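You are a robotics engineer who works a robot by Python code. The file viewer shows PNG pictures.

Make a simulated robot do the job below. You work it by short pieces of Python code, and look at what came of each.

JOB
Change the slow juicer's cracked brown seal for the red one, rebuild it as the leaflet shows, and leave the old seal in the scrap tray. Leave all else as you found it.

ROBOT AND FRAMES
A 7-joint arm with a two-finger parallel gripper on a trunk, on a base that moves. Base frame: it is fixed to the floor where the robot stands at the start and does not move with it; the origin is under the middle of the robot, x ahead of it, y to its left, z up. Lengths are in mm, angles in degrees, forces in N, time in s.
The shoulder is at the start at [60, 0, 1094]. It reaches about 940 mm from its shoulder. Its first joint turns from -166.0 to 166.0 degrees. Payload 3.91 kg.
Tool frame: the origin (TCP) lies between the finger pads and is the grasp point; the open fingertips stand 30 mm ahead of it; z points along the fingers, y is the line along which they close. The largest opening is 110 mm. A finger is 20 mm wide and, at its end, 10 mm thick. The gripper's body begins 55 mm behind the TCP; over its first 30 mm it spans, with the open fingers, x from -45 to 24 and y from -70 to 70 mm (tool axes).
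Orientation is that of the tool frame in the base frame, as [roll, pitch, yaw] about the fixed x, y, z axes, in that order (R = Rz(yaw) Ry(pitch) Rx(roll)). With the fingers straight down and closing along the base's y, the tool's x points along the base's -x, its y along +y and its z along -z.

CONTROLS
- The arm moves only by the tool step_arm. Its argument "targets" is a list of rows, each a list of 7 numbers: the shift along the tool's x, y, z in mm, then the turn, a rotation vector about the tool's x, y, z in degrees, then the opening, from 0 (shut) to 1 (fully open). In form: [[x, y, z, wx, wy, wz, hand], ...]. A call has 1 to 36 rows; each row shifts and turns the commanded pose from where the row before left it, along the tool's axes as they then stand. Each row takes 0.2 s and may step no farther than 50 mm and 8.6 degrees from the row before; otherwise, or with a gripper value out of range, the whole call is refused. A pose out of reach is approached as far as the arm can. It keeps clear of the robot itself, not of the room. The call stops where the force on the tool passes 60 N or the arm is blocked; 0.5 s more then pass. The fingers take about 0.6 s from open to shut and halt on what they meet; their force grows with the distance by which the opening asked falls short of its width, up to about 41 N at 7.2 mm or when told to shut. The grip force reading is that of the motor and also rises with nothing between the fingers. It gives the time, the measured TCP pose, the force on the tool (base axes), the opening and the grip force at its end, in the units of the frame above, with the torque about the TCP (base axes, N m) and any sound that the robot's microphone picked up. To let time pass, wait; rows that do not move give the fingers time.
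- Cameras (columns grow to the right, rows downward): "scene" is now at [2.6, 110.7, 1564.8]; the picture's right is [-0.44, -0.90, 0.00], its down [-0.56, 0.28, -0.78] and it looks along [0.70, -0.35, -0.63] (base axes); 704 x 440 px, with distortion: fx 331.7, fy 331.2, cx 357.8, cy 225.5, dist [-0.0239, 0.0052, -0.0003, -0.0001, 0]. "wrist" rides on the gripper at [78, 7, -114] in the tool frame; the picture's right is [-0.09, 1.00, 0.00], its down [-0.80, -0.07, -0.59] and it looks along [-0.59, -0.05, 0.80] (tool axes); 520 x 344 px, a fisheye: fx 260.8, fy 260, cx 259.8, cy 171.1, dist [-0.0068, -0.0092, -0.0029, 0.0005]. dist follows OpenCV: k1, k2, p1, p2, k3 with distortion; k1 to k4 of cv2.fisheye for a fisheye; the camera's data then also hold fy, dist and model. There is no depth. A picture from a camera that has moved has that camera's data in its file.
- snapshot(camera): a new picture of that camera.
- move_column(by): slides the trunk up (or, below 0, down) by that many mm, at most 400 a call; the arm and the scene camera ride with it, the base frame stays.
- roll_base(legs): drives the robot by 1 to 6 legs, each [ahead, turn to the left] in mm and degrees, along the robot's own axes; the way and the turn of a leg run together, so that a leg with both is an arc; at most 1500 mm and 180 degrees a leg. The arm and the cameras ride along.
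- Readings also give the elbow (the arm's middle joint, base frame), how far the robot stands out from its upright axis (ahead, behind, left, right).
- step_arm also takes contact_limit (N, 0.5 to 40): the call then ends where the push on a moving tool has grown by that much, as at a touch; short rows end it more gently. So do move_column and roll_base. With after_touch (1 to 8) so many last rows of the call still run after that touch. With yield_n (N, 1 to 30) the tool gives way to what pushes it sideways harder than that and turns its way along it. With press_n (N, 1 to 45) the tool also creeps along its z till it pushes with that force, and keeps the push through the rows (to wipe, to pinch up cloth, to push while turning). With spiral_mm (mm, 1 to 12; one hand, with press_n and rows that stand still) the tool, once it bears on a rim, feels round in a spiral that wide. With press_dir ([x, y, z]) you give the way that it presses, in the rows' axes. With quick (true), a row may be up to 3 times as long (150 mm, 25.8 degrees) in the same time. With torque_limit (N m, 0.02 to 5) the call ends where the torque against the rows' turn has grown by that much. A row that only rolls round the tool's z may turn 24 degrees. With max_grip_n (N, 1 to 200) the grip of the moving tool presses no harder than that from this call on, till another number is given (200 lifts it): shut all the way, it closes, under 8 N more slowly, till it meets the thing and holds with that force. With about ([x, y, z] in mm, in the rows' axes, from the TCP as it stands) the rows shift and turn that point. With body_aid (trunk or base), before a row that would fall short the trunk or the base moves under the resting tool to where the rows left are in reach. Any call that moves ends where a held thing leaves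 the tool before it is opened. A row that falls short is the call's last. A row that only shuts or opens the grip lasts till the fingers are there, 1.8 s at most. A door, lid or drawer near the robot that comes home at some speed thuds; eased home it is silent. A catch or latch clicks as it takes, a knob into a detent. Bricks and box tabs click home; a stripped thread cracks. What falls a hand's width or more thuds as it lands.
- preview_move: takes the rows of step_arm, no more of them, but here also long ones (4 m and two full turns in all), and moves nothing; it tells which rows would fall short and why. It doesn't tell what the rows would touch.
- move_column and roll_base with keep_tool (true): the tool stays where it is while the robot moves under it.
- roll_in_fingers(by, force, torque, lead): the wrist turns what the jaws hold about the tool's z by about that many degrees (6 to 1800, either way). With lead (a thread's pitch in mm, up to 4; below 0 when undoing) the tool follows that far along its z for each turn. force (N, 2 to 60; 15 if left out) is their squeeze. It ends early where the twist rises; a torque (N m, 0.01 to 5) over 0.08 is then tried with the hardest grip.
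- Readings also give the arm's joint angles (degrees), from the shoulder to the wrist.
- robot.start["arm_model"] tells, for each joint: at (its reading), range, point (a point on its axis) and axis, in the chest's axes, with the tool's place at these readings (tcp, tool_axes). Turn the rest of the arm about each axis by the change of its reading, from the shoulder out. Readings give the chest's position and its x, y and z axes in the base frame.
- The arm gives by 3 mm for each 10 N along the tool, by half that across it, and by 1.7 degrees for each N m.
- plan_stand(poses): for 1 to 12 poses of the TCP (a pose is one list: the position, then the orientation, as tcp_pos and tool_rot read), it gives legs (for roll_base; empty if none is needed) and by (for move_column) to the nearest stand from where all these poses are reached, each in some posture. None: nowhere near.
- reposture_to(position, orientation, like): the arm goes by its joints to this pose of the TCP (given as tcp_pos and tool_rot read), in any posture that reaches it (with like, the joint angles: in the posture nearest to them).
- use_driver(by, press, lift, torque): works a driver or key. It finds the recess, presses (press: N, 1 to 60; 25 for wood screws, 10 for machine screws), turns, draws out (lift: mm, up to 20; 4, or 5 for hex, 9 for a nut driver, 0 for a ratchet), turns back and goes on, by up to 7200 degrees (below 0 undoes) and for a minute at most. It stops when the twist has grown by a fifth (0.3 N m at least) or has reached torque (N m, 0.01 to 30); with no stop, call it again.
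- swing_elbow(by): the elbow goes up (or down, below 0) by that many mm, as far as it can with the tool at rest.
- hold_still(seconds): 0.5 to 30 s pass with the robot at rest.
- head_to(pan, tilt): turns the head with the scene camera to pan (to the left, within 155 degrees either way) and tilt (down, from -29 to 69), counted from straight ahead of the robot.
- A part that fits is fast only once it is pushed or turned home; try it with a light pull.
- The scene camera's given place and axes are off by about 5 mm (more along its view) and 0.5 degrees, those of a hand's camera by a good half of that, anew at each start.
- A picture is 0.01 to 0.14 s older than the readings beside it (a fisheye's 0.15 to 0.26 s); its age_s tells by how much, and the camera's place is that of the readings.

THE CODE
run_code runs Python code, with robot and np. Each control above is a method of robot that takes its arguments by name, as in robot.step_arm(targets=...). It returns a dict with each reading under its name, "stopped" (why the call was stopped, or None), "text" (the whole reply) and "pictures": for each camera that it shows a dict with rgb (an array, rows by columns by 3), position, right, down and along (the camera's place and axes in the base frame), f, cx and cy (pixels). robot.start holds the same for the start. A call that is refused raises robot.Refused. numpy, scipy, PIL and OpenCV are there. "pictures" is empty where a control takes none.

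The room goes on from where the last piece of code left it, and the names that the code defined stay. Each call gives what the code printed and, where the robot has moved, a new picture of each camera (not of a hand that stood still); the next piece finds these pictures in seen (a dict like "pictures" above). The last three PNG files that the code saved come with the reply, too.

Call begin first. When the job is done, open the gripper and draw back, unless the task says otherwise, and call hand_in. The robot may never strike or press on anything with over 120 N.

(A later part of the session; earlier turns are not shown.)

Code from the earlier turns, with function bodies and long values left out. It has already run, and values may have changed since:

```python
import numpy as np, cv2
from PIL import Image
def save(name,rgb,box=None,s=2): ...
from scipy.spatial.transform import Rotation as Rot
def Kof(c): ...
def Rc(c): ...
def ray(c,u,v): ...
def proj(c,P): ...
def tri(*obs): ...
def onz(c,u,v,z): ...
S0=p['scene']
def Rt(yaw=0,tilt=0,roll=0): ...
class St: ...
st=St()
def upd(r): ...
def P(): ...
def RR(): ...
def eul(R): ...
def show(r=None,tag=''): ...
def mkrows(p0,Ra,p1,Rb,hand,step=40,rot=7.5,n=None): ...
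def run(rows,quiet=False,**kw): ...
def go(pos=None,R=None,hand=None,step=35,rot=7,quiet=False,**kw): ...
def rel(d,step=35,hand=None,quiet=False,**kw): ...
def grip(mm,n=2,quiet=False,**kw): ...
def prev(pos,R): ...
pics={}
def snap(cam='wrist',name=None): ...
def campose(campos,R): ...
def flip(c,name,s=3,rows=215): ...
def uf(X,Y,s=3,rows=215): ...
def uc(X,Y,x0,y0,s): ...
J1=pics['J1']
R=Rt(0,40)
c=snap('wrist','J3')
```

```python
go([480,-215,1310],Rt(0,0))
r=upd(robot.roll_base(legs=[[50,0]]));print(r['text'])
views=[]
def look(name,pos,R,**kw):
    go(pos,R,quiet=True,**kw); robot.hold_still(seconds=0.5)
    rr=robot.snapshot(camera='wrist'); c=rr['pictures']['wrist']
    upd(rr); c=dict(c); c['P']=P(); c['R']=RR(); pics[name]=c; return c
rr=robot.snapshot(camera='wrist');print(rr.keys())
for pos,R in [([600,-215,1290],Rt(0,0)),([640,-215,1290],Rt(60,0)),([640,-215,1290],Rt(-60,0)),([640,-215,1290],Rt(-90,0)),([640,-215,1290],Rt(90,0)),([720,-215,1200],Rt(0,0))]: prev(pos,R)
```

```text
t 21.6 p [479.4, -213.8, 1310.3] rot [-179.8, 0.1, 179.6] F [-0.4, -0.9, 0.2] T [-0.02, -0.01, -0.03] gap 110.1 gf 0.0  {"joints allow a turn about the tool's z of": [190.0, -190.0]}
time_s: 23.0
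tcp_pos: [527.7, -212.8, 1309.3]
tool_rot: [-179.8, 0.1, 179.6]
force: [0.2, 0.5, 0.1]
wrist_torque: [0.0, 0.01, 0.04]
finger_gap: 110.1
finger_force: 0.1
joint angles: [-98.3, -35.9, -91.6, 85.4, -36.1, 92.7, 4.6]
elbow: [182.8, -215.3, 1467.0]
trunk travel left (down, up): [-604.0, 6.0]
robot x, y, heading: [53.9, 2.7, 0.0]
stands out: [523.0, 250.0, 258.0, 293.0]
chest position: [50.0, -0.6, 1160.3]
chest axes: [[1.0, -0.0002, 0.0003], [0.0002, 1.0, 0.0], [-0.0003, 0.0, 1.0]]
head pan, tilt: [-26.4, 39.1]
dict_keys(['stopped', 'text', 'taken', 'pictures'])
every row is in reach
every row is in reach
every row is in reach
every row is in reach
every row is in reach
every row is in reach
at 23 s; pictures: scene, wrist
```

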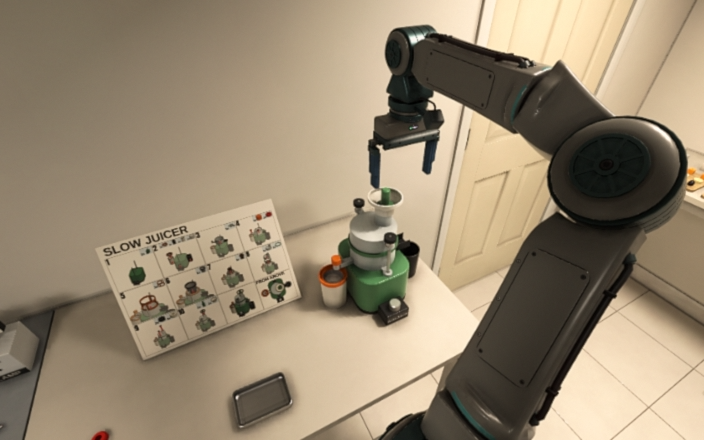

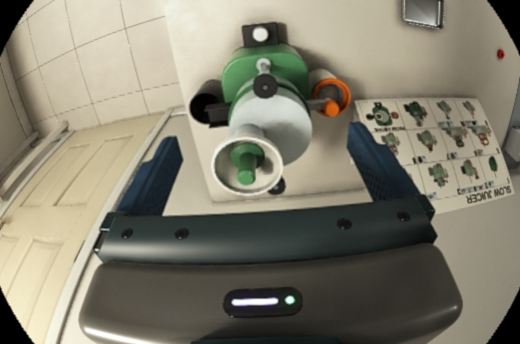

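```python
def gray(c): return cv2.cvtColor(np.asarray(c['rgb']).astype(np.uint8),cv2.COLOR_RGB2GRAY).astype(np.float32)
def shift(a,b,box):
    x0,y0,x1,y1=box
    M=np.eye(2,3,dtype=np.float32)
    _,M=cv2.findTransformECC(gray(a)[y0:y1,x0:x1],gray(b)[y0:y1,x0:x1],M,cv2.MOTION_TRANSLATION,(3,100,1e-5),None,3)
    return M[:,2].round(2)
ref=None
for i in range(8):
    d=[[20,0,0],[-20,0,0],[0,20,0],[0,-20,0]][i%4]
    run([[*d,0,0,0,1]],quiet=True)
    r=run([[*(-np.array(d)).tolist(),0,0,0,1]],quiet=True)
    r2=upd(robot.hold_still(seconds=0.5))
    c=snap('wrist')
    if ref is None: ref=c
    print(r['tcp_pos'],r2['tcp_pos'],r2['tool_rot'],r2['joint angles'],shift(ref,c,(205,120,300,200)),shift(ref,c,(380,95,490,135)),c['position'],r2['force'])
```

```text
[527.2, -211.2, 1306.5] [527.5, -211.3, 1306.3] [-179.8, 0.1, 179.6] [-98.1, -35.7, -91.7, 85.8, -35.9, 92.3, 4.6] [0. 0.] [-0.  0.] [ 448.9 -205.6 1422.3] [-1.0, 0.3, 0.6]
[530.1, -211.4, 1307.2] [530.3, -211.3, 1308.2] [-179.8, 0.1, 179.6] [-98.2, -35.6, -91.8, 85.8, -35.7, 92.2, 4.6] [-0.41 -0.04] [-0.14 -0.1 ] [ 449.3 -205.1 1422. ] [-0.1, 0.0, 0.4]
[527.0, -211.3, 1308.4] [527.0, -211.2, 1308.4] [-179.8, 0.1, 179.6] [-98.0, -35.5, -91.9, 85.8, -35.7, 92.2, 4.4] [0.55 0.23] [0.07 0.08] [ 448.6 -205.9 1422.4] [-0.6, -0.3, -0.2]
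[527.9, -210.7, 1308.9] [528.3, -210.3, 1308.8] [-179.7, 0.2, 179.6] [-98.1, -35.3, -91.9, 85.8, -35.5, 92.2, 4.5] [-0.9  -0.09] [-0.46 -0.08] [ 449.6 -204.5 1423. ] [-0.4, 0.8, -0.1]
[530.5, -210.3, 1309.2] [530.8, -210.2, 1309.1] [-179.7, 0.2, 179.6] [-98.6, -35.3, -92.4, 85.5, -35.4, 92.3, 4.4] [-0.82 -1.17] [-0.4  -0.73] [ 451.7 -203.3 1422.8] [0.2, -0.8, -0.8]
[529.7, -212.3, 1311.1] [530.0, -212.5, 1310.9] [-179.7, 0.2, 179.6] [-98.4, -35.1, -92.4, 85.2, -35.3, 92.5, 4.1] [ 0.1  -1.49] [-0.58 -0.77] [ 450.4 -204.9 1426. ] [0.1, -0.2, -0.2]
[528.7, -212.3, 1309.8] [528.9, -212.1, 1309.8] [-179.7, 0.2, 179.6] [-98.3, -35.2, -92.5, 85.4, -35.3, 92.2, 3.9] [ 1.6  -0.75] [ 0.35 -0.44] [ 450.7 -206.8 1422.9] [-0.2, 0.0, -0.3]
[529.0, -213.9, 1307.7] [529.1, -213.5, 1307.7] [-179.8, 0.2, 179.6] [-98.4, -35.2, -92.7, 85.4, -35.3, 92.1, 3.9] [ 1.2  -0.66] [ 0.52 -0.43] [ 451.1 -206.3 1422.2] [0.0, -0.7, -0.1]
at 38 s; pictures: scene, wrist
```

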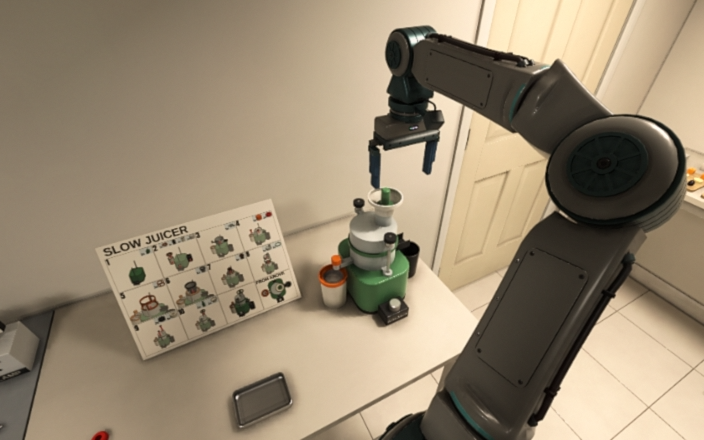

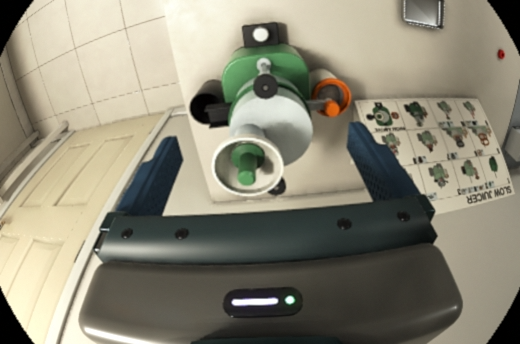

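```python
C0=np.array([632,-218.])
def ring_view(name,yaw,tilt,back,z):
    R=Rt(yaw,tilt); f=np.array([np.cos(np.radians(yaw)),np.sin(np.radians(yaw))])
    pos=[*(C0-f*back),z]
    c=look(name,pos,R); print(name,P(),st.r['tool_rot'],st.r['joint angles'],st.r['stopped']); return c
ring_view('A0',0,0,20,1260)
ring_view('A1',45,0,20,1260)
ring_view('A2',90,0,20,1260)
ring_view('A3',135,0,20,1260)
ring_view('A4',170,0,10,1260)
def sheet(names,fn,box=(130,0,390,215),s=2.5,cols=3):
    w=int((box[2]-box[0])*s);h=int((box[3]-box[1])*s)
    im=Image.new('RGB',(w*min(cols,len(names)),h*((len(names)+cols-1)//cols)))
    for i,n in enumerate(names):
        a=pics[n]['rgb'] if isinstance(n,str) else n
        im.paste(Image.fromarray(a).crop(box).resize((w,h),Image.BICUBIC),(w*(i%cols),h*(i//cols)))
    im.save(fn)
sheet(['A0','A1','A2','A3','A4'],'a.png',s=2)
```

```text
A0 [ 611.7 -220.1 1264.2] [180.0, -0.2, -179.8] [-116.1, -44.1, -103.5, 73.9, -42.6, 92.7, 5.1] None
A1 [ 617.8 -229.8 1258. ] [180.0, 0.0, -135.0] [-115.8, -50.5, -96.1, 72.2, -50.6, 96.7, -36.7] None
A2 [ 632.6 -236.8 1259. ] [-179.8, 0.0, -90.0] [-118.2, -55.8, -90.6, 67.7, -57.7, 101.7, -80.9] None
A3 [ 645.3 -233.3 1261.4] [-180.0, 0.3, -45.0] [-121.4, -58.1, -88.7, 63.9, -60.9, 104.5, -125.5] None
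A4 [ 642.1 -218.3 1258.9] [179.8, -0.2, -10.0] [-120.8, -60.0, -84.2, 67.3, -63.9, 105.8, -156.7] None
at 49 s; pictures: scene, wrist, a.png
```

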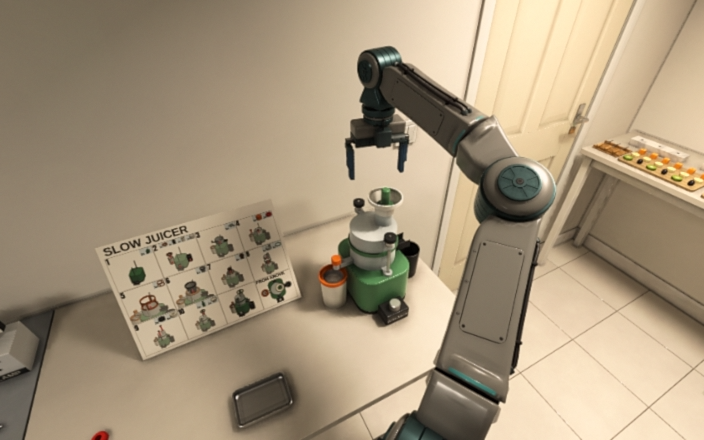

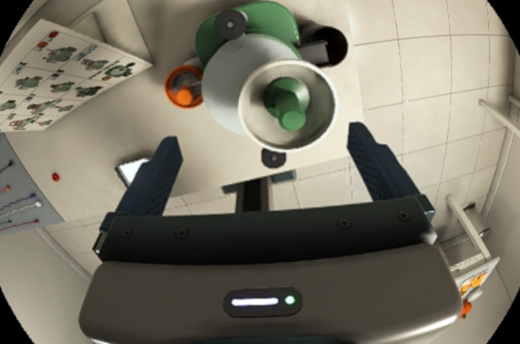

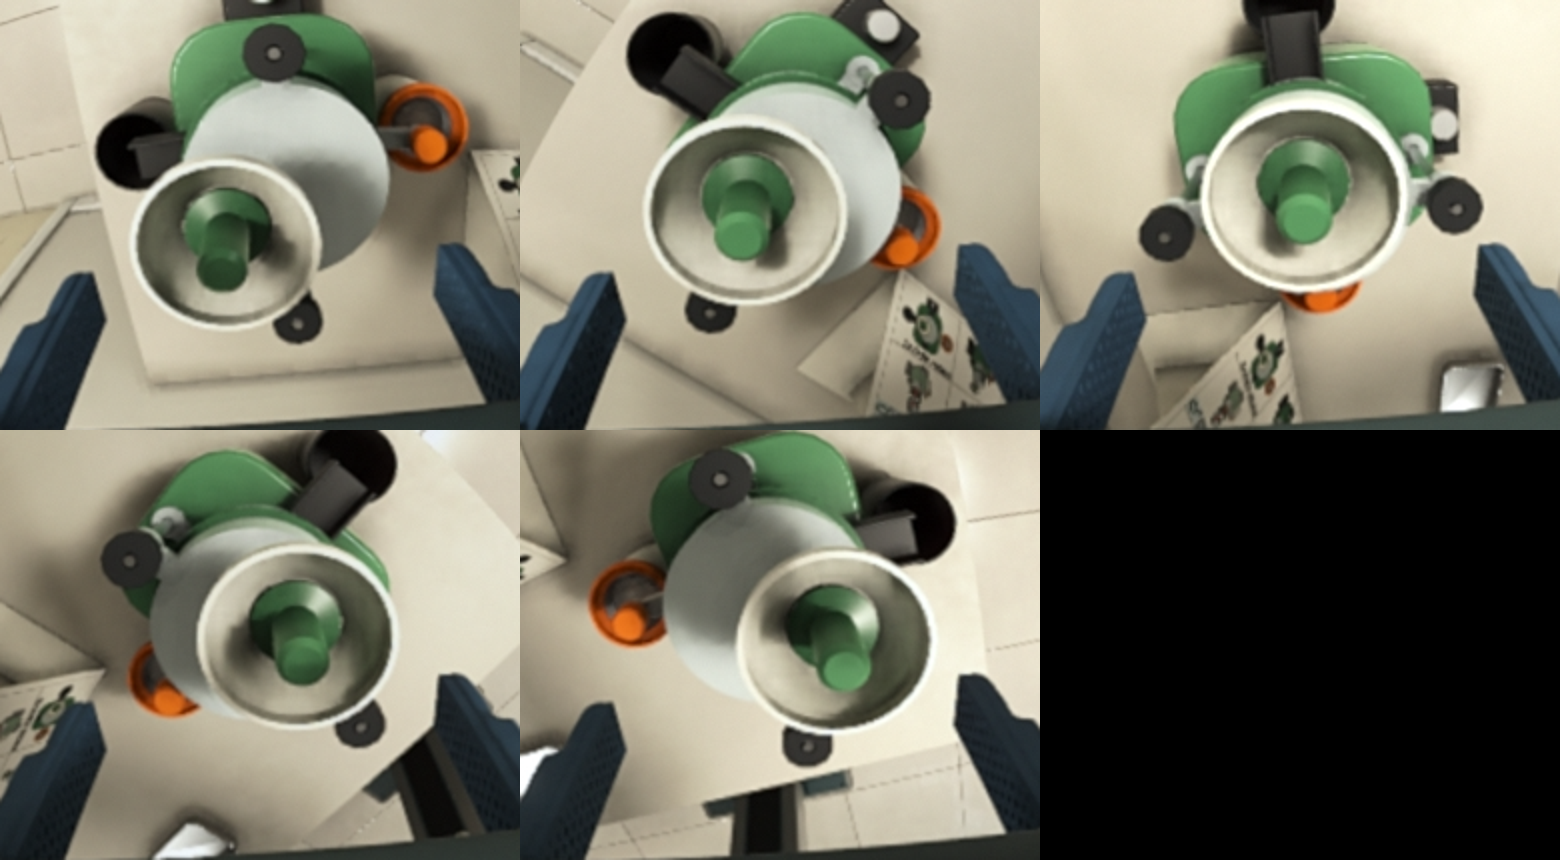

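```python
ring_view('A5',90,0,60,1260)
ring_view('A6',20,0,60,1260)
ring_view('A7',-45,0,20,1260)
ring_view('A8',-90,0,20,1260)
ring_view('A9',-135,0,20,1260)
ring_view('A10',-90,0,70,1240)
ring_view('A11',-45,20,130,1220)
ring_view('A12',-20,25,150,1180)
ring_view('A13',15,25,170,1190)
sheet(['A5','A6','A7','A8','A9','A10'],'a.png',s=2)
sheet(['A11','A12','A13'],'b.png',s=2)
```

```text
A5 [ 632.1 -278.9 1261.2] [180.0, 0.1, -90.3] [-118.5, -55.0, -95.7, 61.3, -56.2, 101.9, -88.1] None
A6 [ 575.  -237.9 1258.4] [-179.7, 0.0, -160.2] [-107.4, -41.6, -100.7, 81.4, -41.1, 89.3, -16.1] None
A7 [ 618.  -204.3 1262.3] [-179.9, -0.5, 135.0] [-121.8, -37.6, -116.6, 73.8, -32.9, 88.0, 46.0] None
A8 [ 632.9 -198.  1260.2] [179.7, 0.1, 90.2] [-126.6, -36.2, -123.4, 72.2, -29.7, 86.1, 89.4] None
A9 [ 646.  -202.3 1259.6] [179.9, 0.1, 45.0] [-129.8, -38.0, -125.8, 67.8, -30.1, 87.9, 133.5] None
A10 [ 630.2 -148.3 1240.1] [180.0, -0.3, 90.3] [-124.6, -38.5, -113.4, 79.1, -34.8, 84.6, 99.2] None
A11 [ 540. -125. 1221.] [-179.5, 20.0, 135.1] [-94.5, -23.1, -89.6, 113.8, -45.1, 59.8, 68.5] None
A12 [ 491.2 -167.6 1180. ] [179.7, 25.2, 159.9] [-72.7, -35.4, -75.6, 128.3, -57.4, 47.9, 47.8] None
A13 [ 465.8 -260.9 1188.4] [180.0, 25.2, -165.1] [-70.1, -61.0, -73.7, 116.6, -55.2, 65.1, -4.3] None
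at 71 s; pictures: scene, wrist, a.png, b.png
```

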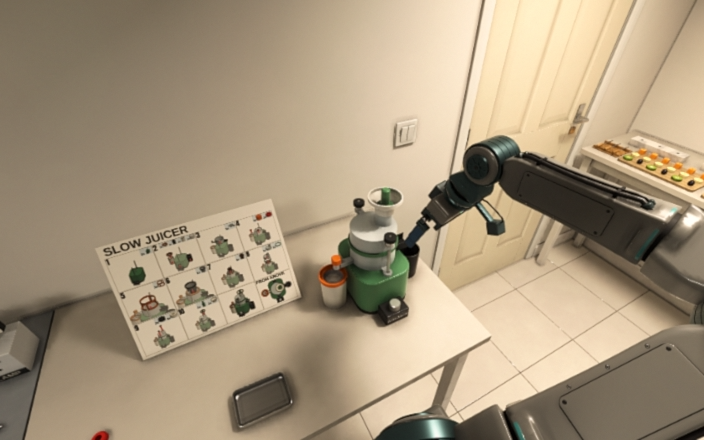

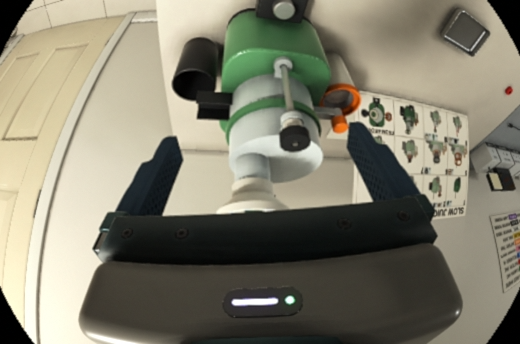

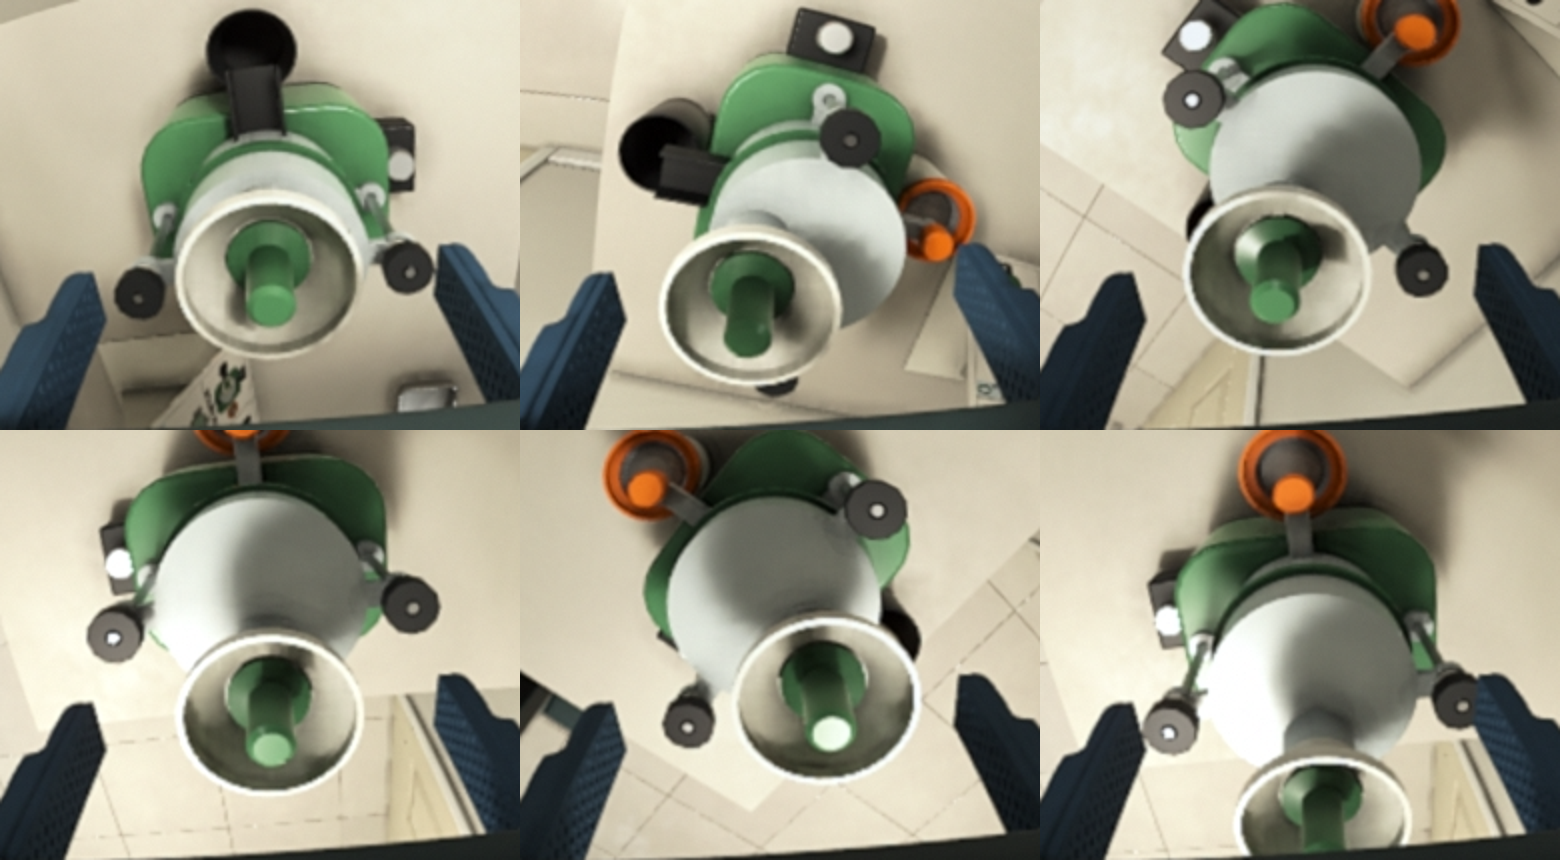

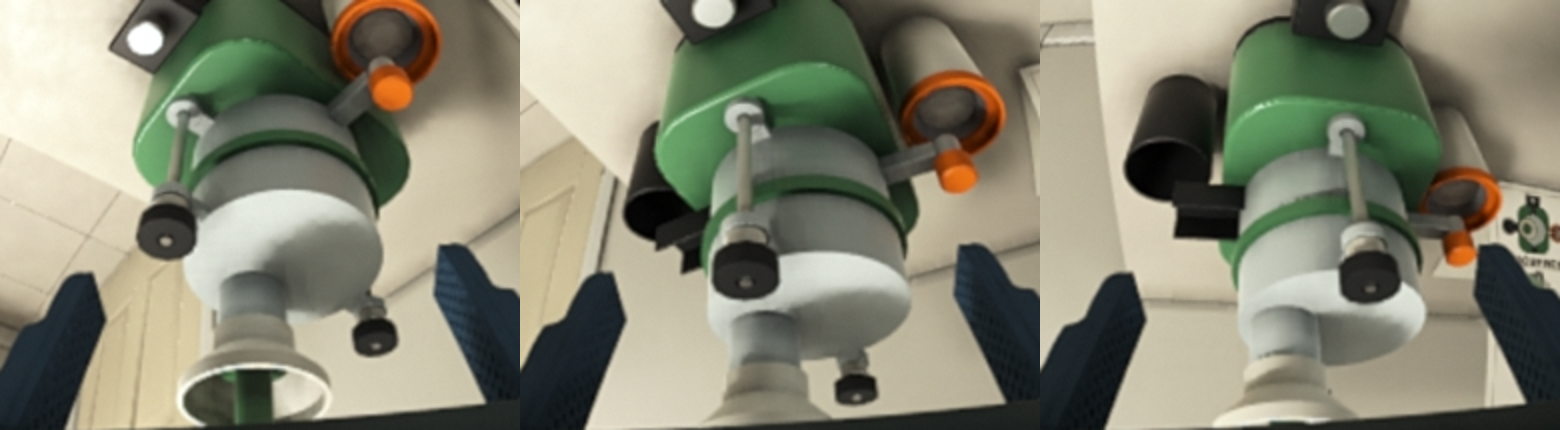

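```python
from scipy.optimize import least_squares
from scipy import ndimage as ndi
def cell(i,X,Y,s=2,box=(130,0,390,215),cols=3):
    w=(box[2]-box[0])*s;h=(box[3]-box[1])*s
    return uc(X-w*(i%cols),Y-h*(i//cols),box[0],box[1],s)
obs={'near':{},'far':{},'dial':{}}
for n,i,ne,fa,di in [('A0',0,(274,53),(298,324),None),('A1',1,(901,101),(710,313),(882,24)),('A2',2,(1456,209),(1164,238),None),('A3',3,(361,727),(129,561),None),('A4',4,(807,746),(720,480),None),
  ('A5',0,(409,271),(138,298),None),('A6',1,(851,140),None,(835,38)),('A7',2,(1192,100),(1423,275),(1195,36)),('A8',3,(113,638),(412,608),None),('A9',4,(687,727),(877,511),None),('A10',5,(1169,733),(1463,706),None),
  ('A11',0,(166,241),(376,343),(146,40)),('A12',1,(746,281),(857,394),None),('A13',2,(1370,288),None,(1348,21))]:
    for k,q in (('near',ne),('far',fa),('dial',di)):
        if q is None: continue
        u,v=cell(i,*q); g=gray(pics[n])
        rad=3.2 if k!='dial' else 10.5
        for _ in range(5):
            yy,xx=np.mgrid[:344,:520];m=(xx-u)**2+(yy-v)**2<rad**2
            w=np.clip(g-(np.percentile(g[m],30) if k!='dial' else 0.75*np.percentile(g[m],80)),0,None)*m
            if k=='dial': w=np.minimum(w,15)
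            u=(w*xx).sum()/w.sum();v=(w*yy).sum()/w.sum()
        obs[k][n]=(u,v)
for k in obs: print(k,tri(*[(pics[n],*uv) for n,uv in obs[k].items()]))
# camera in tool frame per view
for n in ['A0','A2','A4','A8','A12']:
    c=pics[n];print(n,(c['R'].T@(c['position']-c['P'])).round(1),(c['R'].T@Rc(c)).round(3).tolist())
def corr(c,x):
    c2=dict(c);R=Rc(c);c2['position']=np.array(c['position'])+R@x[:3]
    R2=R@Rot.from_rotvec(x[3:6],degrees=True).as_matrix()
    c2['right'],c2['down'],c2['along']=R2.T;return c2
keys=list(obs)
def res(x):
    out=[]
    for j,k in enumerate(keys):
        for n,uv in obs[k].items():
            out+=list(proj(corr(pics[n],x[:6]),x[6+3*j:9+3*j])[0]-uv)
    out+=list(x[:3]/3*0.7)+list(x[3:6]/0.3*0.7)
    return np.array(out)
x0=np.r_[np.zeros(6),np.concatenate([tri(*[(pics[n],*uv) for n,uv in obs[k].items()])[0] for k in keys])]
s=least_squares(res,x0);print(s.x.round(2),np.std(res(x0)),np.std(s.fun));print(np.sqrt(np.diag(np.linalg.inv(s.jac.T@s.jac))).round(2)*0.7);print(s.fun.round(1))
```

```text
near (array([ 551.5, -210.4, 1117.1]), [3.2, 0.4, 1.8, 2.0, 2.1, 1.9, 1.5, 1.9, 2.1, 0.8, 1.0, 1.9, 2.4, 1.3])
far (array([ 711. , -207.3, 1117.2]), [3.2, 1.1, 1.6, 2.5, 2.1, 1.1, 1.2, 1.9, 1.0, 1.2, 2.1, 3.1])
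dial (array([ 506.8, -212.4,  914.6]), [0.4, 1.8, 1.3, 1.8, 1.2])
A0 [  78.7    6.5 -115.3] [[-0.089, -0.799, -0.595], [0.996, -0.072, -0.053], [-0.001, -0.597, 0.802]]
A2 [  78.9    7.1 -114.4] [[-0.092, -0.801, -0.592], [0.996, -0.075, -0.053], [-0.002, -0.594, 0.804]]
A4 [  79.     8.5 -115. ] [[-0.09, -0.802, -0.591], [0.996, -0.073, -0.054], [0.0, -0.594, 0.805]]
A8 [  77.9    5.9 -113.7] [[-0.089, -0.801, -0.592], [0.996, -0.072, -0.053], [-0.0, -0.594, 0.804]]
A12 [  78.8    6.7 -113.9] [[-0.09, -0.8, -0.593], [0.996, -0.072, -0.054], [0.001, -0.595, 0.804]]
[-1.79000e+00 -3.37000e+00 -1.44000e+00 -4.00000e-02  1.90000e-01
  3.00000e-02  5.49990e+02 -2.10560e+02  1.11150e+03  7.13000e+02
 -2.07290e+02  1.11087e+03  5.04450e+02 -2.12580e+02  9.09230e+02] 1.0257286195305864 0.6688620584370683
[0.973 1.442 2.247 0.189 0.196 0.168 0.462 0.315 1.4   0.532 0.399 1.547
 0.938 0.777 1.855]
[-1.1 -1.1  0.9  1.5  0.1 -0.5  0.6 -0.8 -0.9  1.  -1.1  0.8 -0.3 -0.6
 -0.1 -0.  -0.  -0.2  0.4  0.8  0.2 -0.2  1.3  0.4 -0.   0.5 -0.4 -1.2
 -0.5 -1.4  1.2  0.5  0.1 -0.6  0.1 -1.6 -1.   0.3 -0.7  0.2 -0.   0.4
 -0.1 -0.2  0.1  0.9 -0.4  0.2  1.3  0.2  0.2  0.6  0.7  0.8 -0.2 -0.5
 -0.3  0.2  0.6  0.3 -0.4 -0.3 -0.4 -0.8 -0.3 -0.1  0.4  0.1]
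at 71 s; pictures: none, as the robot has not moved
```

```python
np.set_printoptions(suppress=True,precision=2,linewidth=160)
XC=s.x[:6].copy()
# nominal camera-in-tool
names=['A%d'%i for i in range(14)]
Tpos=np.mean([pics[n]['R'].T@(pics[n]['position']-pics[n]['P']) for n in names],0)
TR=Rot.from_matrix([pics[n]['R'].T@Rc(pics[n]) for n in names]).mean().as_matrix()
print(Tpos,TR)
camT=dict(pics['A0']);camT['position']=Tpos;camT['right'],camT['down'],camT['along']=TR.T
def overlay(c,curves,box,s,cols=None,r=1):
    im=np.array(Image.fromarray(c['rgb']).crop(box).resize((int((box[2]-box[0])*s),int((box[3]-box[1])*s)),Image.BICUBIC))
    pal=[(255,0,0),(0,255,255),(255,255,0),(255,0,255),(0,255,0),(0,100,255),(255,255,255)]
    for i,cv_ in enumerate(curves):
        q=proj(c,cv_);q=(q+.5-np.array(box[:2]))*s-.5
        for a in q:
            if np.isfinite(a).all() and abs(a).max()<1e4: cv2.circle(im,(int(round(a[0])),int(round(a[1]))),r,(cols or pal)[i%len(cols or pal)],-1)
    return im
def seg(a,b,n=10): return np.linspace(a,b,n)
fing=np.vstack([np.vstack([seg([10,sg*55,30],[-10,sg*55,30]),seg([10,sg*55,30],[10,sg*55,-20]),seg([-10,sg*55,30],[-10,sg*55,-20]),seg([10,sg*55,30],[10,sg*65,30],5),seg([10,sg*65,30],[10,sg*65,10],5)]) for sg in (1,-1)])
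c=dict(camT);c['rgb']=np.median([pics[n]['rgb'] for n in names],0).astype(np.uint8)
a=np.vstack([np.hstack([overlay(cc,[fing],(120,110,210,210),7),overlay(cc,[fing],(330,110,420,210),7)]) for cc in (c,corr(c,XC))])
Image.fromarray(a).save('a.png')
```

```text
[  78.37    6.49 -114.17] [[-0.09 -0.8  -0.59]
 [ 1.   -0.07 -0.05]
 [ 0.   -0.59  0.8 ]]
at 71 s; pictures: a.png
```

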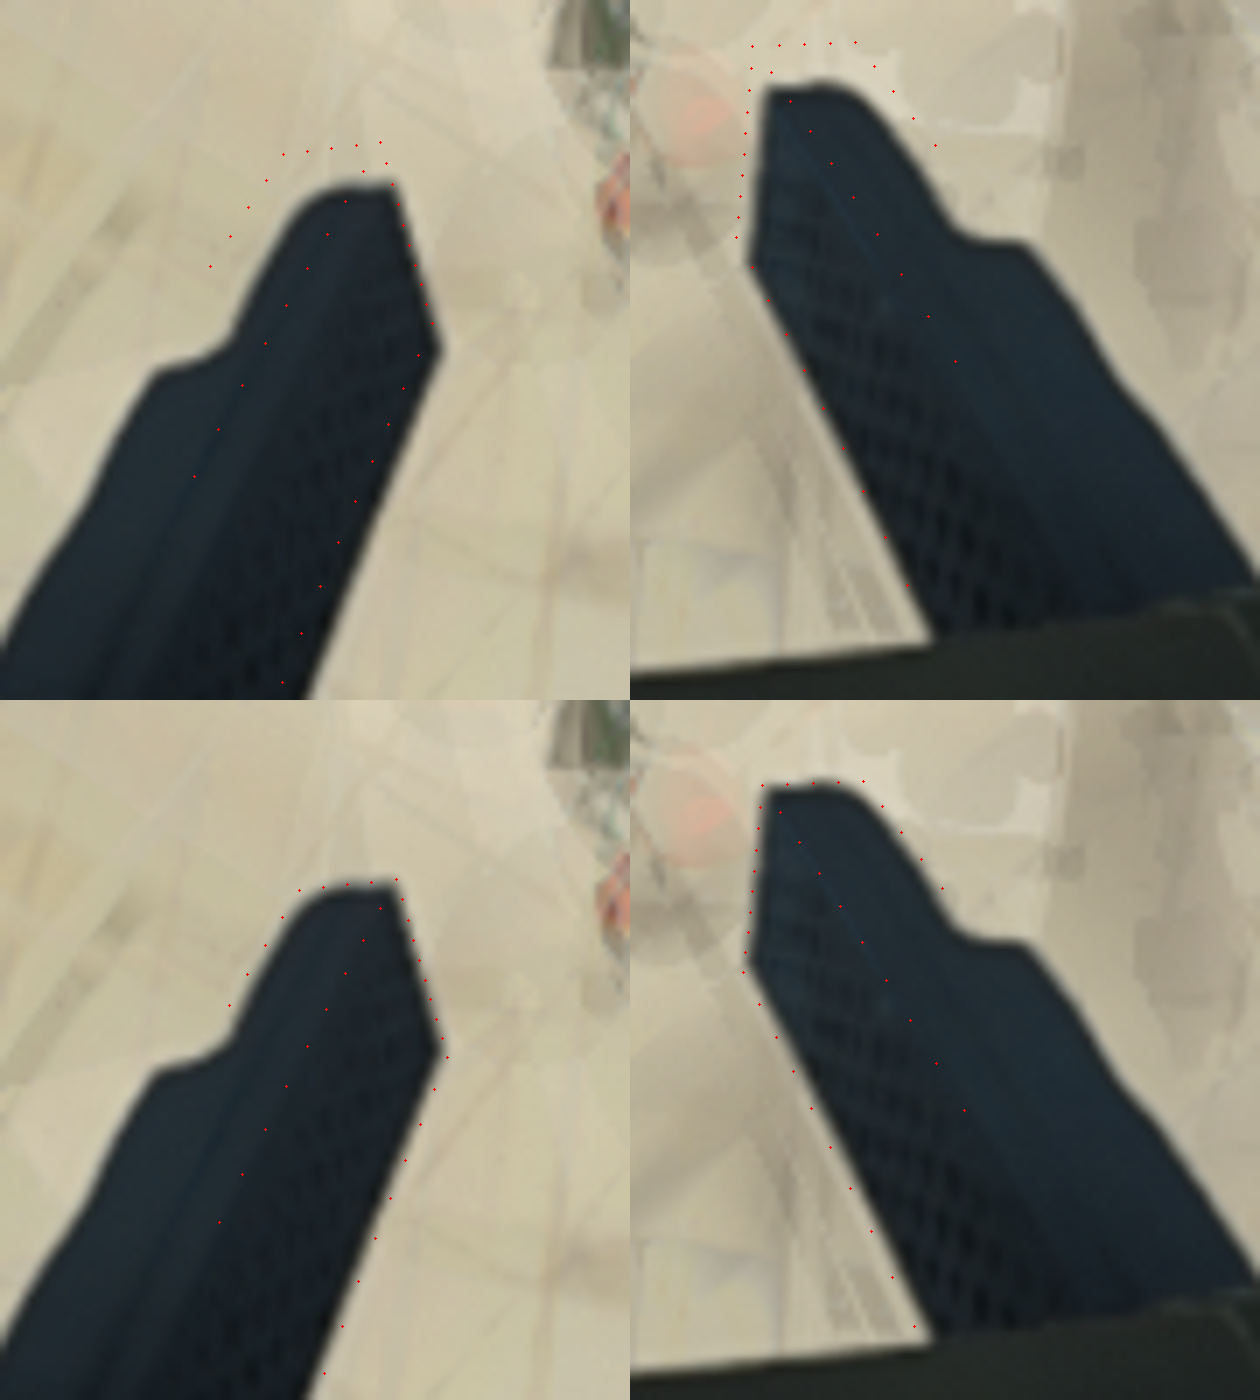

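```python
fo=[([10,-55,30],(175.9,135.3)),([-10,-55,30],(182.6,159.8)),([10,55,30],(348.6,121.9)),([-10,55,30],(346.5,147.3))]
def avgcam(c):
    if 'P' not in c: return c
    c2=dict(c);c2['position']=(np.array(c['position'])+c['P']+c['R']@Tpos)/2
    R=Rot.from_matrix([Rc(c),c['R']@TR]).mean().as_matrix();c2['right'],c2['down'],c2['along']=R.T;return c2
def res2(x,f):
    out=[]
    for j,k in enumerate(keys):
        for n,uv in obs[k].items():
            out+=list(proj(corr(f(pics[n]),x[:6]),x[6+3*j:9+3*j])[0]-uv)
    for p_,uv in fo: out+=list((proj(corr(camT,x[:6]),p_)[0]-uv)*1.2)
    out+=list(x[:3]/3*0.7)+list(x[3:6]/0.3*0.7)
    return np.array(out)
def tcpcam(c):
    c2=dict(c);c2['position']=c['P']+c['R']@Tpos;c2['right'],c2['down'],c2['along']=(c['R']@TR).T;return c2
for f in (lambda c:c,tcpcam,avgcam):
    s=least_squares(res2,x0,args=(f,));print(s.x,np.std(s.fun),s.fun[-14:-6])
XC=s.x[:6].copy()
def C(n): return corr(avgcam(pics[n] if isinstance(n,str) else n),XC)
def circ(cx,cy,z,r,n=48):
    t=np.linspace(0,2*np.pi,n,endpoint=False);return np.stack([cx+r*np.cos(t),cy+r*np.sin(t),np.full(n,z)],1)
print('pusher top',tri(*[(C(n),*cell(i,*q)) for n,i,q in [('A0',0,(221,270)),('A1',1,(741,235)),('A2',2,(1304,219)),('A3',3,(303,662)),('A4',4,(846,671)),('A5',0,(271,305)),('A7',2,(1275,302)),('A8',3,(271,749)),('A9',4,(832,734))]]))
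```

```text
[  -1.74   -3.02   -0.72    0.04    0.18    0.05  550.19 -210.55 1111.54  712.78 -207.34 1110.92  504.53 -212.52  909.27] 0.6682087986032645 [-0.14 -0.6   0.65  0.66  0.06 -0.76 -0.52  1.08]
[  -1.9    -2.87   -0.79    0.1     0.22    0.13  550.14 -209.85 1111.3   712.92 -206.76 1111.15  504.01 -211.08  908.61] 0.493301480389528 [-0.11 -0.44  0.69  0.82 -0.04 -0.87 -0.58  0.96]
[  -1.83   -2.95   -0.74    0.07    0.2     0.09  550.17 -210.2  1111.43  712.84 -207.05 1111.05  504.28 -211.8   908.97] 0.4761781947726412 [-0.13 -0.52  0.67  0.74  0.02 -0.82 -0.54  1.02]
pusher top (array([ 631.7, -240.9, 1186.1]), [1.3, 1.2, 0.8, 0.7, 1.3, 1.0, 1.2, 1.2, 0.3])
at 71 s; pictures: none, as the robot has not moved
```

```python
def samp(img,q):
    return np.stack([ndi.map_coordinates(img[...,k],[q[...,1],q[...,0]],order=1,mode='nearest') for k in range(img.shape[-1])],-1)
def edgefit(cams,x0,fix=(),search=3.0,minstr=12,it=4,arc=None,verbose=True,sign=0,n=72):
    """fit horizontal circle (cx,cy,z,r) to colour edges"""
    x=np.array(x0,float);free=[i for i in range(4) if i not in fix]
    for k in range(it):
        data=[]
        sr=search if k<2 else min(search,1.5)
        for c in cams:
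            img=cv2.GaussianBlur(c['rgb'].astype(np.float32),(0,0),0.6)
            pts=circ(*x,n=n);q=proj(c,pts);t=np.roll(q,-1,0)-np.roll(q,1,0);t/=np.linalg.norm(t,axis=1)[:,None]
            nn=np.stack([t[:,1],-t[:,0]],1);nn*=np.sign(((q-q.mean(0))*nn).sum(1))[:,None]
            ds=np.arange(-sr-.5,sr+.51,.25);v=samp(img,q[:,None]+nn[:,None]*ds[None,:,None])
            dv=v[:,4:]-v[:,:-4];g=np.linalg.norm(dv,axis=2)
            if sign: g=g*(np.sign(dv.sum(2))==sign)
            j=g.argmax(1);ok=(g.max(1)>minstr)&(j>0)&(j<g.shape[1]-1)&(q[:,1]>1)&(q[:,1]<c['rgb'].shape[0]-1)
            if arc is not None:
                d=pts[:,:2]-x[:2];w=c['position'][:2]-x[:2];ca=d@w/np.linalg.norm(w)/x[3]
                ok&=(ca>=arc[0])&(ca<=arc[1])
            data.append((c,ok,q+nn*ds[2:-2][j][:,None],nn))
        def f(y):
            xx=x.copy();xx[free]=y
            return np.concatenate([((proj(c,circ(*xx,n=n))-e)*nn).sum(1)[ok] for c,ok,e,nn in data])
        s=least_squares(f,x[free],loss='soft_l1',f_scale=.4);x[free]=s.x
    if verbose: print(x.round(2),'n',len(s.fun),'med',np.median(abs(s.fun)).round(2))
    return x
top=[C('A%d'%i) for i in range(10)];side=[C('A%d'%i) for i in (11,12,13)]
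hop=edgefit(top+side[:1],[632,-240.8,1168,38.5],sign=-1)
lidt=edgefit(top+side,[631.5,-208.6,1085,58],search=4)
n1=edgefit(top+side,[550.2,-210.2,1111,15],sign=1);n2=edgefit(top+side,[712.8,-207,1111,15],sign=1)
J=[corr(pics[n],XC) for n in ('J1','J2')]
cur=[circ(*hop),circ(*lidt),circ(*n1),circ(*n2),circ(631.5,-208.6,1040,63),circ(631.5,-208.6,1030,63),circ(631.5,-208.6,985,58)]
Image.fromarray(np.vstack([np.hstack([overlay(c,cur,(160,10,350,215),4) for c in pr]) for pr in (J,side[:2])])).save('a.png')
```

```text
[ 632.02 -244.53 1168.2    38.88] n 209 med 0.5
[ 631.4  -208.65 1085.05   61.71] n 528 med 0.43
[ 550.32 -210.12 1109.54   15.79] n 708 med 0.48
[ 712.75 -207.05 1109.31   15.84] n 613 med 0.47
at 71 s; pictures: a.png
```

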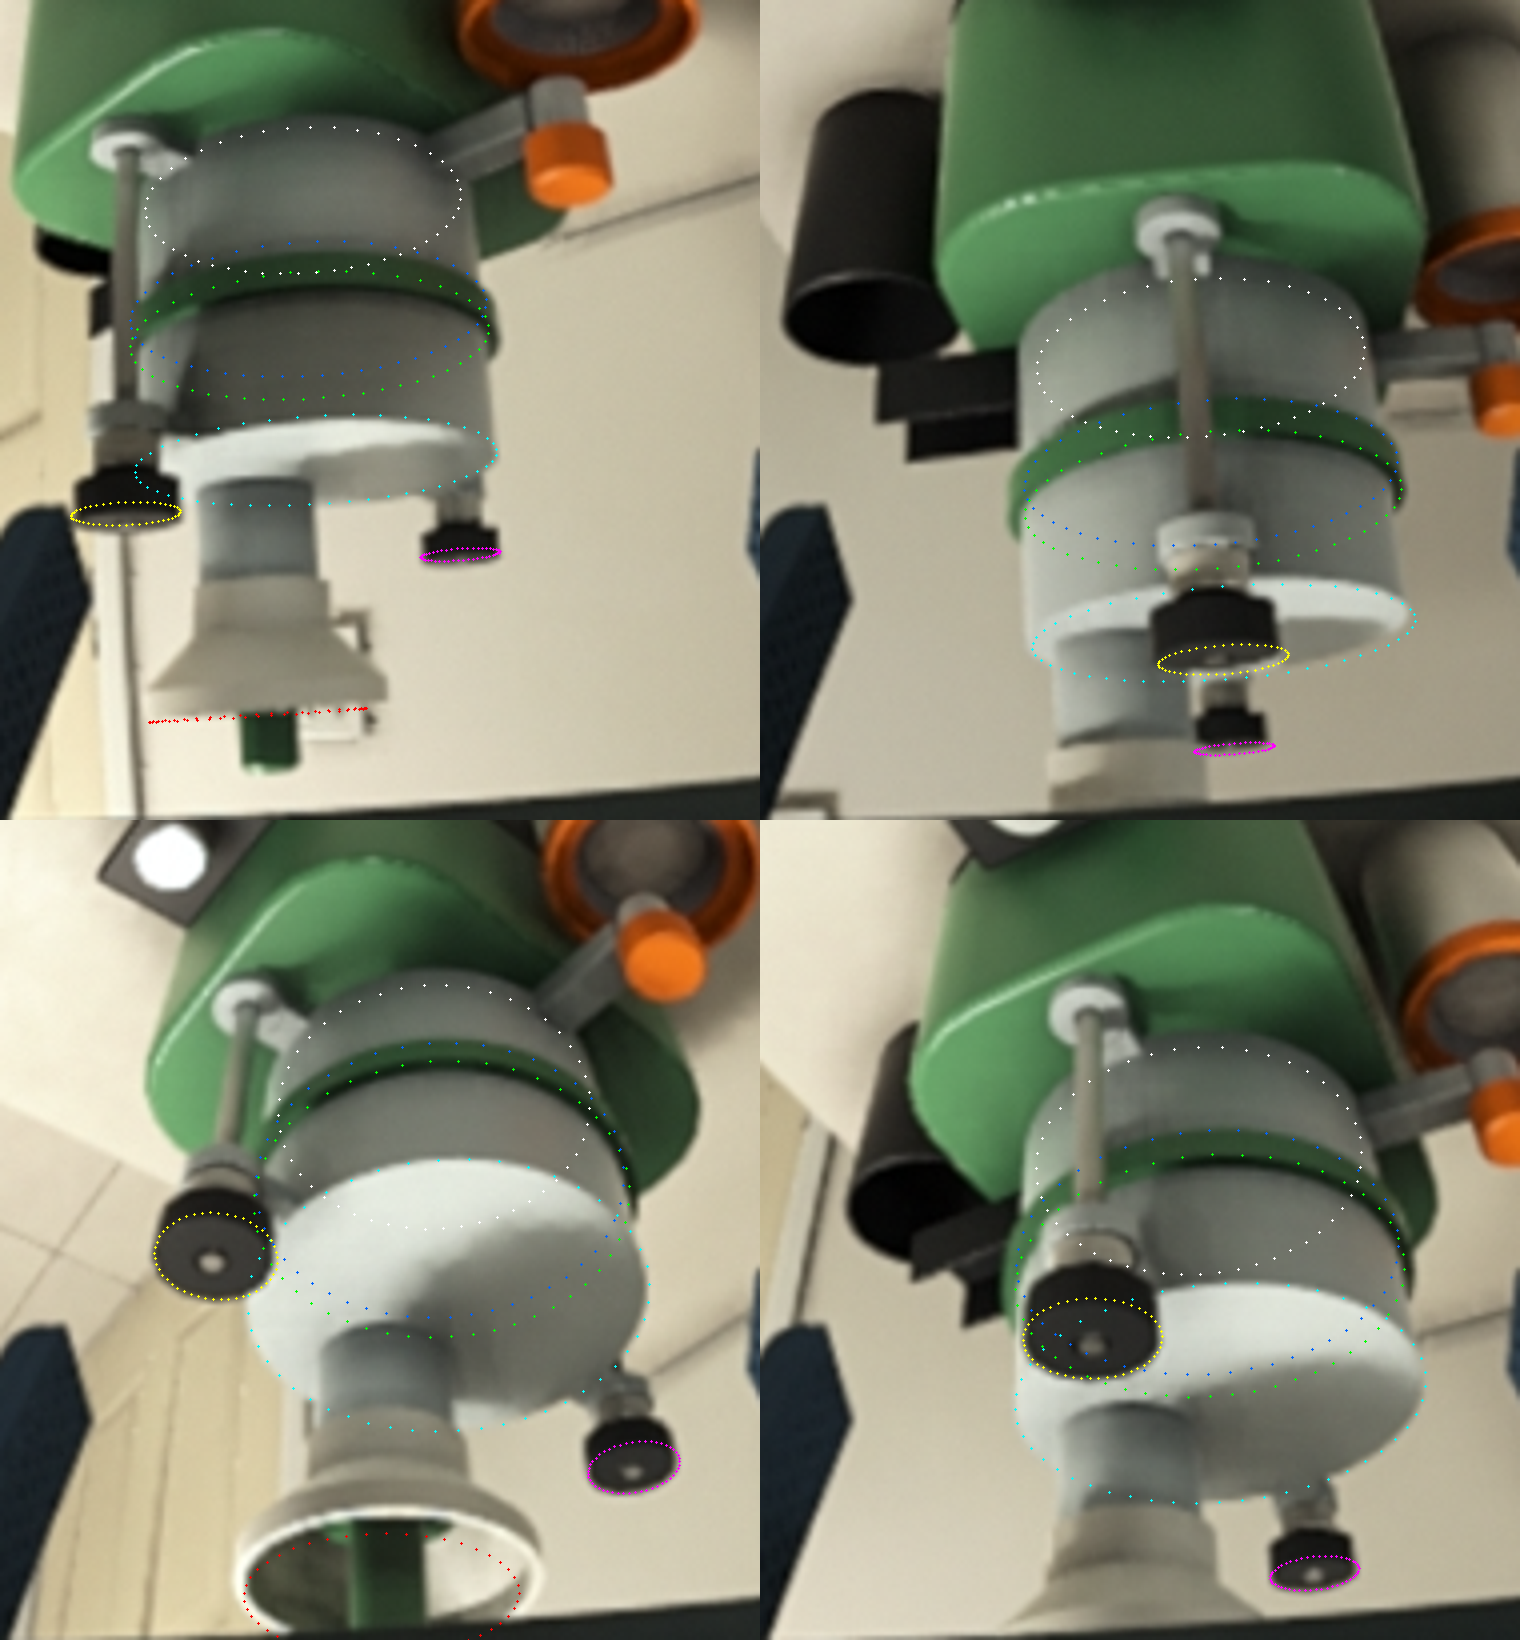

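```python
hop=edgefit(top+side[:1],[632,-240.8,1165,42.5],sign=-1,search=2)
def fine(pos,R,tol=0.7,n=3,**kw):
    for i in range(n):
        r=go(pos,R,quiet=True,**kw)
        if r['stopped'] or (np.linalg.norm(P()-pos)<tol): break
    return r
go([410,-280,1050],Rt(0,0));c=look('T0',[410,-280,1000],Rt())
go([410,-300,925],Rt(),hand=0.3)
r=rel([0,0,-45],step=5,contact_limit=4);print(r['text'])
r=upd(robot.hold_still(seconds=.5));show()
rel([0,0,100],hand=1)
c=look('T1',[420,50,1100],Rt());c=look('T2',[450,350,1100],Rt())
sheet(['T0','T1','T2'],'a.png',box=(0,0,520,215),s=2,cols=1)
print(st.r['elbow'])
```

```text
[ 631.97 -240.43 1166.     43.82] n 650 med 0.49
 t 72.7 p [409.1, -282.0, 1051.6] rot [180.0, -0.2, 179.8] F [-0.4, 1.1, 0.4] T [-0.04, 0.01, 0.04] gap 110.1 gf 0.1  {"joints allow a turn about the tool's z of": [190.0, -190.0]}
 t 75.0 p [409.2, -297.4, 924.3] rot [179.9, 0.2, -179.8] F [0.6, 0.8, 0.0] T [-0.02, -0.02, 0.02] gap 33.3 gf 0.1  {"joints allow a turn about the tool's z of": [170.0, -190.0]}
 t 77.2 p [410.8, -300.3, 880.6] rot [180.0, 0.2, -179.9] F [-0.4, 0.6, 1.9] T [0.04, 0.02, 0.01] gap 33.3 gf 0.0  {"joints allow a turn about the tool's z of": [160.0, -190.0]}
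time_s: 77.2
tcp_pos: [410.8, -300.3, 880.6]
tool_rot: [180.0, 0.2, -179.9]
force: [-0.4, 0.6, 1.9]
wrist_torque: [0.04, 0.02, 0.01]
finger_gap: 33.3
finger_force: 0.0
joint angles: [-86.4, -69.8, -117.7, 120.1, -84.5, 56.4, 19.6]
elbow: [123.6, -364.7, 1275.7]
joints allow a turn about the tool's z of: [160.0, -190.0]
trunk travel left (down, up): [-604.0, 6.0]
robot x, y, heading: [53.9, 2.7, 0.0]
stands out: [414.0, 250.0, 258.0, 438.0]
chest position: [50.0, -0.1, 1159.6]
chest axes: [[1.0, -0.0002, 0.0001], [0.0002, 1.0, 0.0001], [-0.0001, -0.0001, 1.0]]
head pan, tilt: [-26.4, 39.1]
 t 77.7 p [410.8, -300.3, 880.6] rot [180.0, 0.2, -179.9] F [0.1, 0.8, 1.1] T [0.01, -0.01, 0.06] gap 33.3 gf 0.1  {'mean force': [-0.25, 0.07, 1.37]}
 t 78.8 p [412.8, -302.0, 979.4] rot [180.0, 0.3, -179.9] F [-0.4, -0.1, -0.1] T [0.01, 0.01, 0.0] gap 109.2 gf 0.0  {"joints allow a turn about the tool's z of": [180.0, -190.0]}
[425.3, -49.8, 1367.4]
at 85 s; pictures: scene, wrist, a.png
```

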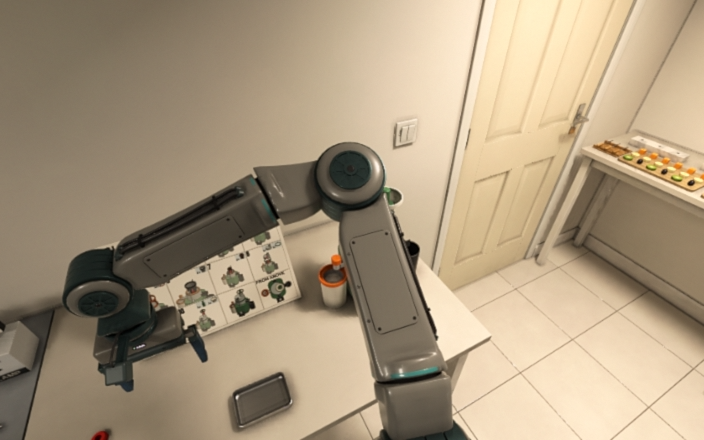

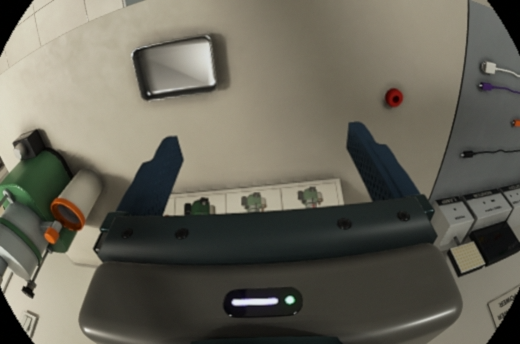

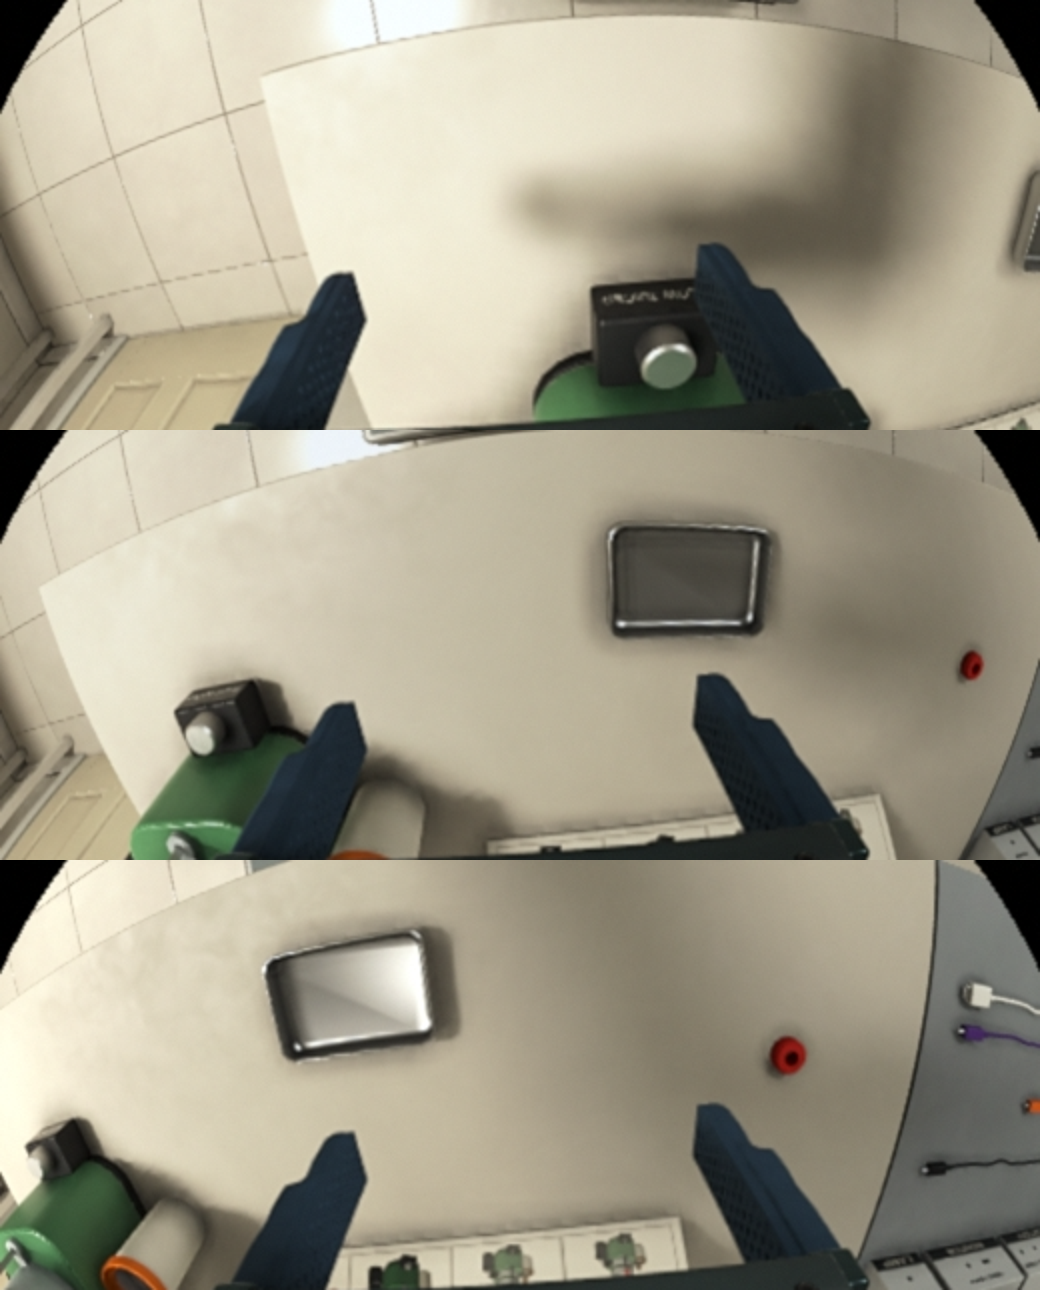

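```python
r=upd(robot.swing_elbow(by=150));print(r['elbow'],r['joint angles'],r['stopped']);show()
print('corner',tri((C('T0'),131,38),(C('T1'),20,79.5)))
print('seal',tri((C('T1'),486,117.5),(C('T2'),394,97.5)))
for q in [(609,528),(770,530),(762,634),(612,636)]: print(onz(C('T1'),q[0]/2,(q[1]-430)/2,865))
print(onz(C('T2'),468,0,850),onz(C('T2'),432,195,850),onz(C('T2'),340,179,850))
look('S0',[510,490,960],Rt());look('S1',[480,490,905],Rt(0,15))
sheet(['S0','S1'],'a.png',box=(200,50,320,200),s=6)
```

```text
[425.3, -49.8, 1367.4] [-164.1, -55.8, -91.8, 112.2, -58.6, 76.5, 91.8] None
 t 85.3 p [445.4, 294.9, 1102.3] rot [-179.7, 0.2, 180.0] F [0.5, 0.0, -0.1] T [0.01, -0.02, 0.0] gap 109.2 gf 0.0  {'out of reach, approached as far as the arm can': 'row 1'}
corner (array([ 339.4, -412.4,  845.6]), [1.2, 1.2])
seal (array([505.1, 501.6, 853.2]), [0.6, 0.6])
[396.  113.8 865. ]
[394.9 230.9 865. ]
[476.2 231.9 865. ]
[475.  114.3 865. ]
[317.9 644.3 850. ] [736.2 657.5 850. ] [666.2 422.3 850. ]
at 87 s; pictures: scene, wrist, a.png
```

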